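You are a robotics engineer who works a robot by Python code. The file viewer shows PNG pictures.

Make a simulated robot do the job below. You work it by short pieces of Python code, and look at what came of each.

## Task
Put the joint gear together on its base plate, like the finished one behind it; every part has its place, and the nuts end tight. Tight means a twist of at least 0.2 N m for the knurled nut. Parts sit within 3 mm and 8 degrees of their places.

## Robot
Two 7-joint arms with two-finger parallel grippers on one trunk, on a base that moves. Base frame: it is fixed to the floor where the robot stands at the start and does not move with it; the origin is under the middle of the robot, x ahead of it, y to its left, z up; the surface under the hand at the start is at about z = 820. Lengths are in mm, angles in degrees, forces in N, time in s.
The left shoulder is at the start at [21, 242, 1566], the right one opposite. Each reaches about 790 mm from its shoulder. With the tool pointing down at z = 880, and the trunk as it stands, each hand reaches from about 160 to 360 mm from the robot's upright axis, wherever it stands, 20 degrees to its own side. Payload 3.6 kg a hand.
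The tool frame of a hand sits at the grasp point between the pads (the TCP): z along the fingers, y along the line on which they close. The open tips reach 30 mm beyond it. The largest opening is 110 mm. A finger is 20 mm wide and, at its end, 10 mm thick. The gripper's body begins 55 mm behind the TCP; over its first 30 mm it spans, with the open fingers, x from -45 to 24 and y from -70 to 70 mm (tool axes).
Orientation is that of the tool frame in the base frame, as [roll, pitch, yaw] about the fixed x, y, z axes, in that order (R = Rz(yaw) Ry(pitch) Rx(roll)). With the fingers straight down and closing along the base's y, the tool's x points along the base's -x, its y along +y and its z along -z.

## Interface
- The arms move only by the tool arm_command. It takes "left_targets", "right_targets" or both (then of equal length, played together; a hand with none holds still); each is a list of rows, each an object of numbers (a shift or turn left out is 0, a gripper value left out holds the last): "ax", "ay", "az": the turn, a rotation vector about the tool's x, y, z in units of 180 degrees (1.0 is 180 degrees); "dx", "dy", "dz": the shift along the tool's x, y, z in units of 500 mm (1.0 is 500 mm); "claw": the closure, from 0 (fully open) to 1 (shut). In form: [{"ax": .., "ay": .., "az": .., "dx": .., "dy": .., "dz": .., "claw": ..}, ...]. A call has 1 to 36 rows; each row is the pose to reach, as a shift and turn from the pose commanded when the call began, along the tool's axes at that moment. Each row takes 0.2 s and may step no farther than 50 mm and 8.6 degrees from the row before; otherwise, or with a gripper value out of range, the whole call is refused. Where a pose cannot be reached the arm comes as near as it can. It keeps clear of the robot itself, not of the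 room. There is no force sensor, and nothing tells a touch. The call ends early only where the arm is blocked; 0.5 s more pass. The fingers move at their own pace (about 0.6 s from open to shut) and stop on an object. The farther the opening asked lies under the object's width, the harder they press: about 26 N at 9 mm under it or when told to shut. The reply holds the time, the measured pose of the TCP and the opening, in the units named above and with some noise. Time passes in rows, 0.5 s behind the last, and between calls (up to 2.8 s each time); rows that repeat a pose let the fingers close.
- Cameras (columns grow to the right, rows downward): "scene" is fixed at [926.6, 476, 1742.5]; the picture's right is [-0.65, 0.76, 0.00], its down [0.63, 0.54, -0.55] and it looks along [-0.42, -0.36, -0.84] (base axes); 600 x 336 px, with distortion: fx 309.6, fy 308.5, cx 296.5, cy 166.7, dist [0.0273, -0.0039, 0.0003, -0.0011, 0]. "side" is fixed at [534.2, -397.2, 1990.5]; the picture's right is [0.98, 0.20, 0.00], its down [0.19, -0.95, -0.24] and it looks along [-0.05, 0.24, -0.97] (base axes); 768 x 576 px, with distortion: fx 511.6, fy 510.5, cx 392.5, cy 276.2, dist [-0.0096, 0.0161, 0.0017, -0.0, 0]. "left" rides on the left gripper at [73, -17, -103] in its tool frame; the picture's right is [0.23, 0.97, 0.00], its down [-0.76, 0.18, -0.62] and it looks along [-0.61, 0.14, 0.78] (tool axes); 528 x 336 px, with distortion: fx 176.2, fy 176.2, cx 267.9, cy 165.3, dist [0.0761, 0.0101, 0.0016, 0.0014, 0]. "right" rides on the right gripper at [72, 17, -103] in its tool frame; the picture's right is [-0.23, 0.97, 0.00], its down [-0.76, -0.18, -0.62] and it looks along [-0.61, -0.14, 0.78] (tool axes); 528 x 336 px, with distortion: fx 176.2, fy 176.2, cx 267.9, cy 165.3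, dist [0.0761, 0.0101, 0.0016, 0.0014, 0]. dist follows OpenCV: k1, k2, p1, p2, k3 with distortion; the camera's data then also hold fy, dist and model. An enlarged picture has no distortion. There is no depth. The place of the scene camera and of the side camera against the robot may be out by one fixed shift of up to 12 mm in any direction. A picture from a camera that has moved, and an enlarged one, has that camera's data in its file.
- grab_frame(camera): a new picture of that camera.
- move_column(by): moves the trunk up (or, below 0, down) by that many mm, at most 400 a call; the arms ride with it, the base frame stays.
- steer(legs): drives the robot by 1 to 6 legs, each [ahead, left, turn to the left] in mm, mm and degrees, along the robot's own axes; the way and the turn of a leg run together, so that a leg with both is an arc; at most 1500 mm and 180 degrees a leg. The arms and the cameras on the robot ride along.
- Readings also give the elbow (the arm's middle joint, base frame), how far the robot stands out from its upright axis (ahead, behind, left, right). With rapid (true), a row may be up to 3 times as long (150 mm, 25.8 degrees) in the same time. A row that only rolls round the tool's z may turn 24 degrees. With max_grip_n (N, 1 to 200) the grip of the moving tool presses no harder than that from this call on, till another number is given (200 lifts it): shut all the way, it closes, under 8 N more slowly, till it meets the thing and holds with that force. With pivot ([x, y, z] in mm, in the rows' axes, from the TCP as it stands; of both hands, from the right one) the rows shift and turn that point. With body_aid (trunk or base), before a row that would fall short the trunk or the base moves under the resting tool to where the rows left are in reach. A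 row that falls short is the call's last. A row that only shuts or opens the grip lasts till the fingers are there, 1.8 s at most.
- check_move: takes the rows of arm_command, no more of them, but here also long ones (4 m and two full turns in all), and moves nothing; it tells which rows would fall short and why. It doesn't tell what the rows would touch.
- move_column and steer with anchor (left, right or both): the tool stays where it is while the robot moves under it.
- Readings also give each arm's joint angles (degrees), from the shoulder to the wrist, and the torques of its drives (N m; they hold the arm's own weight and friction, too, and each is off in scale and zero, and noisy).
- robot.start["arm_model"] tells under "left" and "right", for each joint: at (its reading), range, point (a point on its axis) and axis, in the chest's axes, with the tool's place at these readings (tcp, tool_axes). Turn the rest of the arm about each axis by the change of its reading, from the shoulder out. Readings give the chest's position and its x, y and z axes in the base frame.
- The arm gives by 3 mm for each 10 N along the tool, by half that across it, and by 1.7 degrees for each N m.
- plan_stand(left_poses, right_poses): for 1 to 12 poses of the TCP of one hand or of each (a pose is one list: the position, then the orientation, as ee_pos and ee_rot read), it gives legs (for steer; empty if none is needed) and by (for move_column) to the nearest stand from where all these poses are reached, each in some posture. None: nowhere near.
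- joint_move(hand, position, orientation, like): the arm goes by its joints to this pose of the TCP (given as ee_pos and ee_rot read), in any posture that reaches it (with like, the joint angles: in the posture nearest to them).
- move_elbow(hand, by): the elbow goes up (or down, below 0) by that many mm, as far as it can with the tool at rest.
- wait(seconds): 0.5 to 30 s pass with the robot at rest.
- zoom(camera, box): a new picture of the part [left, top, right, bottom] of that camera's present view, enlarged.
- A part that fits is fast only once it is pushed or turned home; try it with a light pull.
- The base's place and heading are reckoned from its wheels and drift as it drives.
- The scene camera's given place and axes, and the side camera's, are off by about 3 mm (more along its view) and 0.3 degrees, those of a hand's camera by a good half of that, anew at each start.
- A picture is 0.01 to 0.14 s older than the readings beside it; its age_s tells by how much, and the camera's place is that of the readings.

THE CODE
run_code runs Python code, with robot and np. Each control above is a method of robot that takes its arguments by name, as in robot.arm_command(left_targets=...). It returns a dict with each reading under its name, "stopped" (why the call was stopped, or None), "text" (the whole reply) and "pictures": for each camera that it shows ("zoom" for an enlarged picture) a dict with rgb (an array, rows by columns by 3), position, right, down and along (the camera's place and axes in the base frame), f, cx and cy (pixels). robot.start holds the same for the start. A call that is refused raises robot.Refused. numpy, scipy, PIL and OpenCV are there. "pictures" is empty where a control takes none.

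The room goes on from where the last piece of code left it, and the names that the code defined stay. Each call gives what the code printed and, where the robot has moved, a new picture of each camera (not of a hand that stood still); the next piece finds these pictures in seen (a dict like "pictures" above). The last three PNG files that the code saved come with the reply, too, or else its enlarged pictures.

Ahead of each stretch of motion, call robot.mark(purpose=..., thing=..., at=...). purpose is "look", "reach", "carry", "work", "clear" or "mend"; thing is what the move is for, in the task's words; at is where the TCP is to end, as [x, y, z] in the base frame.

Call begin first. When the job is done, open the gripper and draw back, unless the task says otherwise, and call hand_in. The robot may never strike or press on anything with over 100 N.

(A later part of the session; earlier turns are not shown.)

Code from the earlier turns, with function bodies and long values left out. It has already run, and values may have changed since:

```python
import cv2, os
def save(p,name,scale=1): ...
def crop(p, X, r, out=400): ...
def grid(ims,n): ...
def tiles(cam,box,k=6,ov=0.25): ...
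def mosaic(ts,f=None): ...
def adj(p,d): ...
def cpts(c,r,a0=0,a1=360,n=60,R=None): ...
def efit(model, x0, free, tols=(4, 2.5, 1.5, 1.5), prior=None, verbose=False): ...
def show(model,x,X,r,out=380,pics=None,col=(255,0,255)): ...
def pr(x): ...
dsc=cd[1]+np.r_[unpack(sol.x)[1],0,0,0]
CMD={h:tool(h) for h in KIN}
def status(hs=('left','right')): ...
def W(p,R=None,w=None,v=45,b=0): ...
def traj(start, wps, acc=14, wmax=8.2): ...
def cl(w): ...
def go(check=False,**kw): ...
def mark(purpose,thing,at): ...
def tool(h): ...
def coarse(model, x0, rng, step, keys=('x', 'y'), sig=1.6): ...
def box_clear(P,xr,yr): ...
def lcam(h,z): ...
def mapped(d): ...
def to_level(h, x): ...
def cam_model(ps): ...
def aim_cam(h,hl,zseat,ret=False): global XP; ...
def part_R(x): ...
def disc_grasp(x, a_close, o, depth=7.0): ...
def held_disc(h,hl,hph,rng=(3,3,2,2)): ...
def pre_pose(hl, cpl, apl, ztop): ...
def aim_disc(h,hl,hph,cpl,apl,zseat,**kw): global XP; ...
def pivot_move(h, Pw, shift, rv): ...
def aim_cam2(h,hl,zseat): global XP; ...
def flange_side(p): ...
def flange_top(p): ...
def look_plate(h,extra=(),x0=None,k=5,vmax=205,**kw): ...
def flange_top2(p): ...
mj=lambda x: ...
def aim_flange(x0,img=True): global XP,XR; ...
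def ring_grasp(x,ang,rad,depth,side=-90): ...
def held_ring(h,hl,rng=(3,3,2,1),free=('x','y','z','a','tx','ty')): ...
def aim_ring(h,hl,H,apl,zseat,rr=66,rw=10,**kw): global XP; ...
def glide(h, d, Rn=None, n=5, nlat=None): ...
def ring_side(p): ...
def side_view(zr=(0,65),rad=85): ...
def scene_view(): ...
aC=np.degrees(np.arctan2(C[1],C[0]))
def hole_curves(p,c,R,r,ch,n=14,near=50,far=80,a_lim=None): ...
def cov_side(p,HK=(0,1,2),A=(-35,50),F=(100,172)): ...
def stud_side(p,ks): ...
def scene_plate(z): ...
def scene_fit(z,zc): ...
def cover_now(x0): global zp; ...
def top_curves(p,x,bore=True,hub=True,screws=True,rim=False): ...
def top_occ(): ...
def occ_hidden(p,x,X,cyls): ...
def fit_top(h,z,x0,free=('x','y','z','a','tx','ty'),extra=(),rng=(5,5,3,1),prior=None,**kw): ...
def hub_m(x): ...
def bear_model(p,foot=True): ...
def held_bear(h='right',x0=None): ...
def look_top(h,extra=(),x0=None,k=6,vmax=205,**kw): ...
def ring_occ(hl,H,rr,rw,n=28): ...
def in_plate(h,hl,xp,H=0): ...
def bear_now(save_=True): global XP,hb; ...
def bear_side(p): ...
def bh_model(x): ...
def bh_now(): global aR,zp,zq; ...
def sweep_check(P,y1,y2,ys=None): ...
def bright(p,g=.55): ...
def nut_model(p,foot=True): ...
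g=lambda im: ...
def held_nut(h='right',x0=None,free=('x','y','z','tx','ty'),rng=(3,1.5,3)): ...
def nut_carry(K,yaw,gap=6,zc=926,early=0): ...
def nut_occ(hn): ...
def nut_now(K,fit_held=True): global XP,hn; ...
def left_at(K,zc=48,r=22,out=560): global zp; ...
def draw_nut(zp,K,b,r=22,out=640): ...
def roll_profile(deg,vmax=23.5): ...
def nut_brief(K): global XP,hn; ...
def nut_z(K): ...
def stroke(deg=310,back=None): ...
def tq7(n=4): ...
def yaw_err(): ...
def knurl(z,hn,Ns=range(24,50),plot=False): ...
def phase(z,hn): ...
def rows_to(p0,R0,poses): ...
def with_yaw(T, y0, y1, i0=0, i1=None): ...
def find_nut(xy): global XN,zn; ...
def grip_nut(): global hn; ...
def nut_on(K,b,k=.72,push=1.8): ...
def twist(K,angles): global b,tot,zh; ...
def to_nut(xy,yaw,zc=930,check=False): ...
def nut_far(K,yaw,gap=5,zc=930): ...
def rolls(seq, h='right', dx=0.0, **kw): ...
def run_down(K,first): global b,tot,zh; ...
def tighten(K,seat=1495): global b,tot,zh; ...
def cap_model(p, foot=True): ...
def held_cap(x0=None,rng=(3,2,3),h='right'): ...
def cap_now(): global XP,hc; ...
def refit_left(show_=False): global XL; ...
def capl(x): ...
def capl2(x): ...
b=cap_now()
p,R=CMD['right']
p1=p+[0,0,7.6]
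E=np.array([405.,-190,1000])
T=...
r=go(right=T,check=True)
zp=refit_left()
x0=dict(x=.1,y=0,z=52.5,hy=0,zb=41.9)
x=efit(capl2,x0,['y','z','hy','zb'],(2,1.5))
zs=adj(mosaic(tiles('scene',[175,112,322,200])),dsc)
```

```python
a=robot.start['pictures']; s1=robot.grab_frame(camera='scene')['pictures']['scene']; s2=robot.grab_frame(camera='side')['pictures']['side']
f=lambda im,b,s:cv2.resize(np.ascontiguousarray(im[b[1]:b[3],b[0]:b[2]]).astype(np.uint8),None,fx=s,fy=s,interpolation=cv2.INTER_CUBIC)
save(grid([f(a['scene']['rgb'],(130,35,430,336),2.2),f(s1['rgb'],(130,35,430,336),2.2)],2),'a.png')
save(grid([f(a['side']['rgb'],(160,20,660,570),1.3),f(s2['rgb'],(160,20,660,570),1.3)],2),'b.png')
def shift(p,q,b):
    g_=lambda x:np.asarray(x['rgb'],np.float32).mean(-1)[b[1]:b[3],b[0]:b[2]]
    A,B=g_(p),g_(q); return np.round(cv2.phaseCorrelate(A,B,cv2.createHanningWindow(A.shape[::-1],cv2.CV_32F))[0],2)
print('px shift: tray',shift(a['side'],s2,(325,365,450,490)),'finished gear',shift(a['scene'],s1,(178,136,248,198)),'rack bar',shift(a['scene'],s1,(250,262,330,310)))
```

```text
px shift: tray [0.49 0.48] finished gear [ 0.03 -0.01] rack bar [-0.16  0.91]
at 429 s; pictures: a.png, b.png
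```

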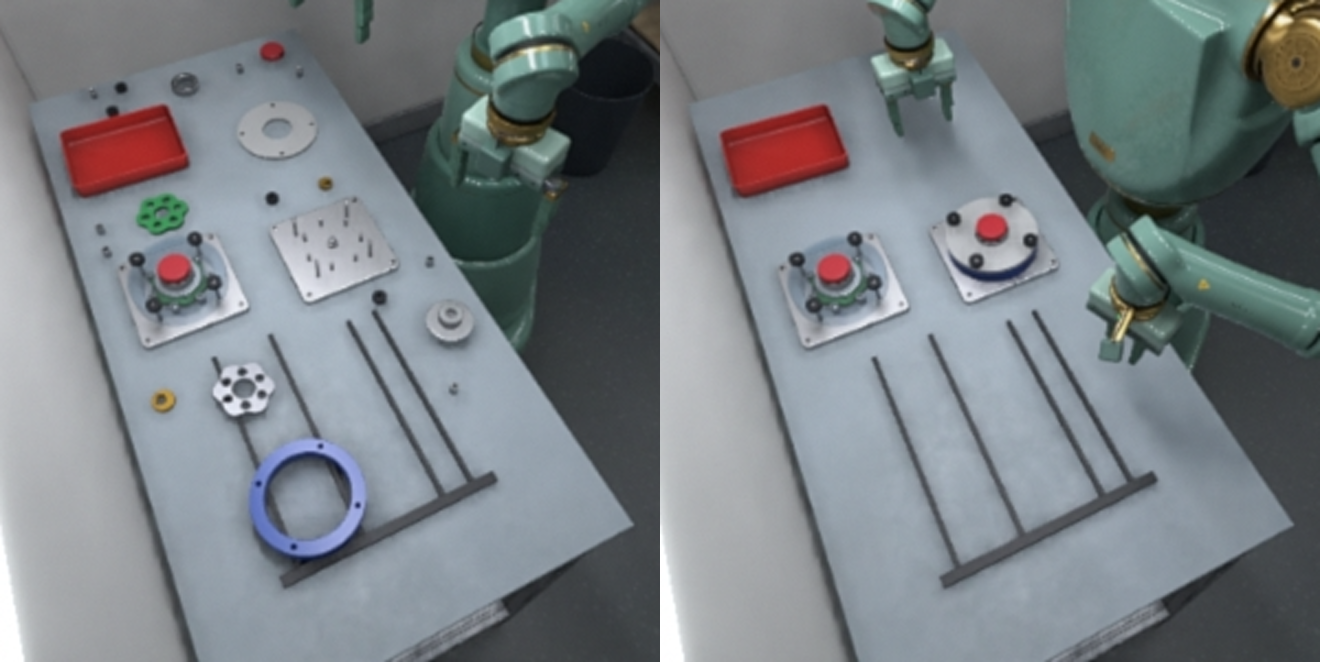

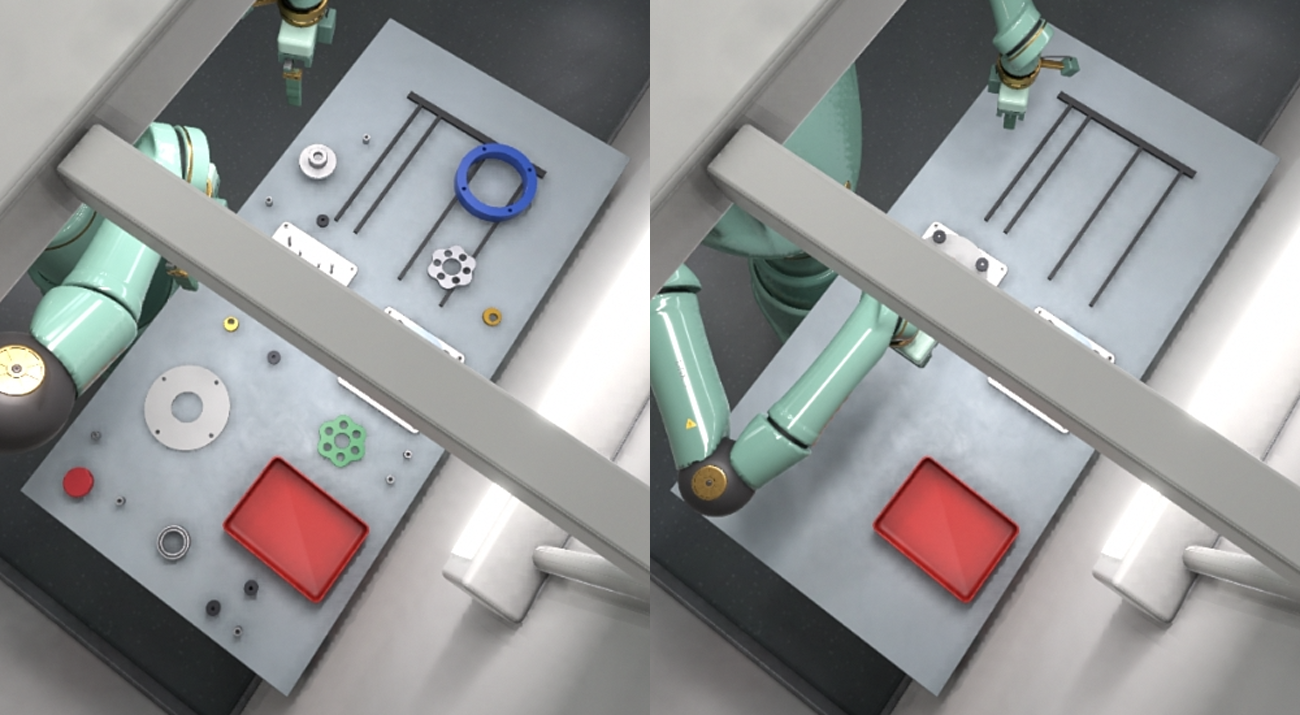

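```python
p,R=CMD['left']; E=p+[0,10,60]
T=traj((p,R),[W(E,R,w=72,v=25)],acc=10)
r=go(left=T,check=True); assert 'every row' in r['text']
mark('clear','joint gear',E); go(left=T); status()
zs=adj(mosaic(tiles('scene',[245,112,322,180])),dsc); save(zs['rgb'],'a.png',1.4)
```

```text
5 rows: every row is in reach
left [501.69 291.07 999.82] yaw -179.0 tilt [-0.12 -0.23] w 72.6 | meas-cmd [ 1.69  1.07 -0.18] [-0.23  0.12 -0.03] 
   q [37.7, 65.4, -33.9, 134.5, 123.3, -131.8, -60.0] elbow [383.9, 546.9, 1123.3] tq [9.68, 7.21, 4.23, 2.23, -0.13, 0.2, 0.19]
right [ 404.45 -191.74 1000.58] yaw 65.8 tilt [-0.14 -0.  ] w 71.6 | meas-cmd [-0.55 -1.74  0.58] [-0.    0.14 -0.19] 
   q [78.4, 50.1, -79.3, 128.7, 118.3, -116.5, 35.5] elbow [244.8, -432.9, 1172.1] tq [11.48, -0.72, 7.61, 1.99, 0.21, -0.06, 0.14]
t 430.2 chest [139.2, 74.8, 1236.5] base [99.8, 84.3, -14.9] stopped None
at 430 s; pictures: scene, left, side, a.png
```

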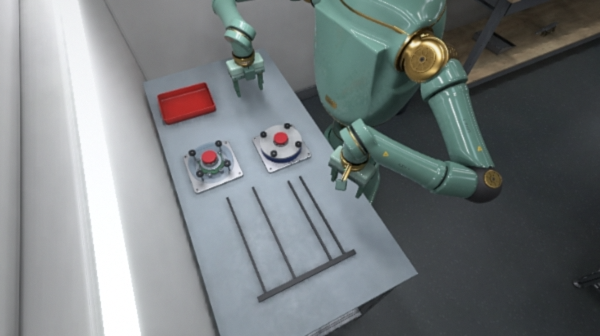

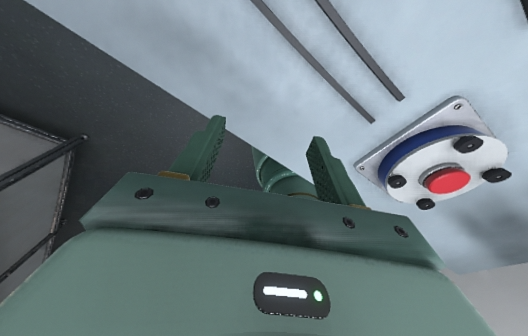

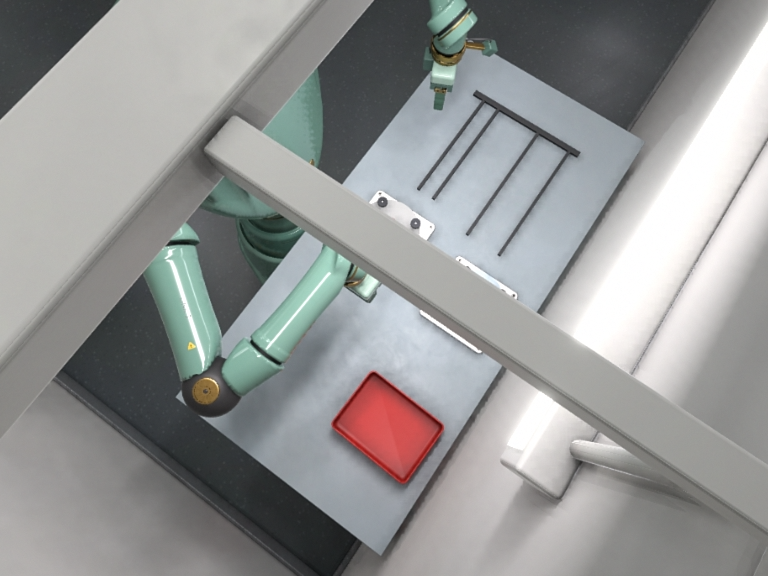

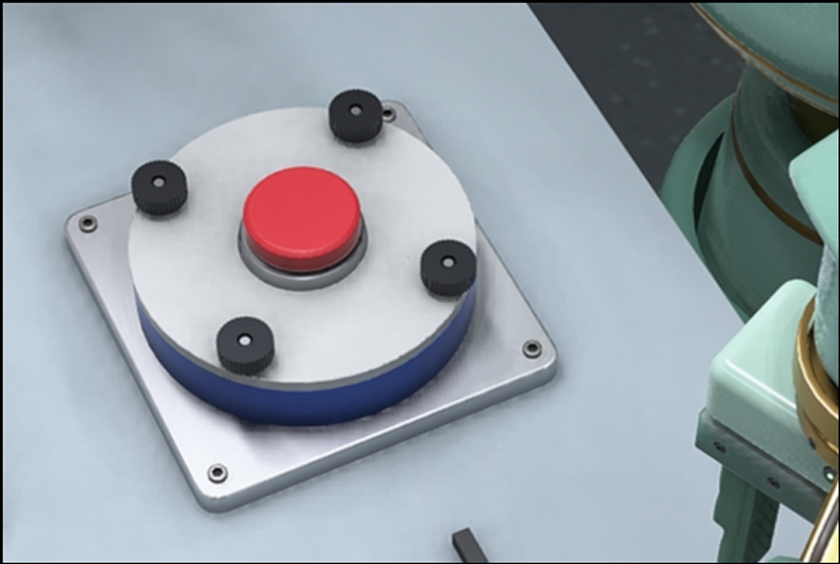

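Request:
hand_in()

```text
Handed in.
```

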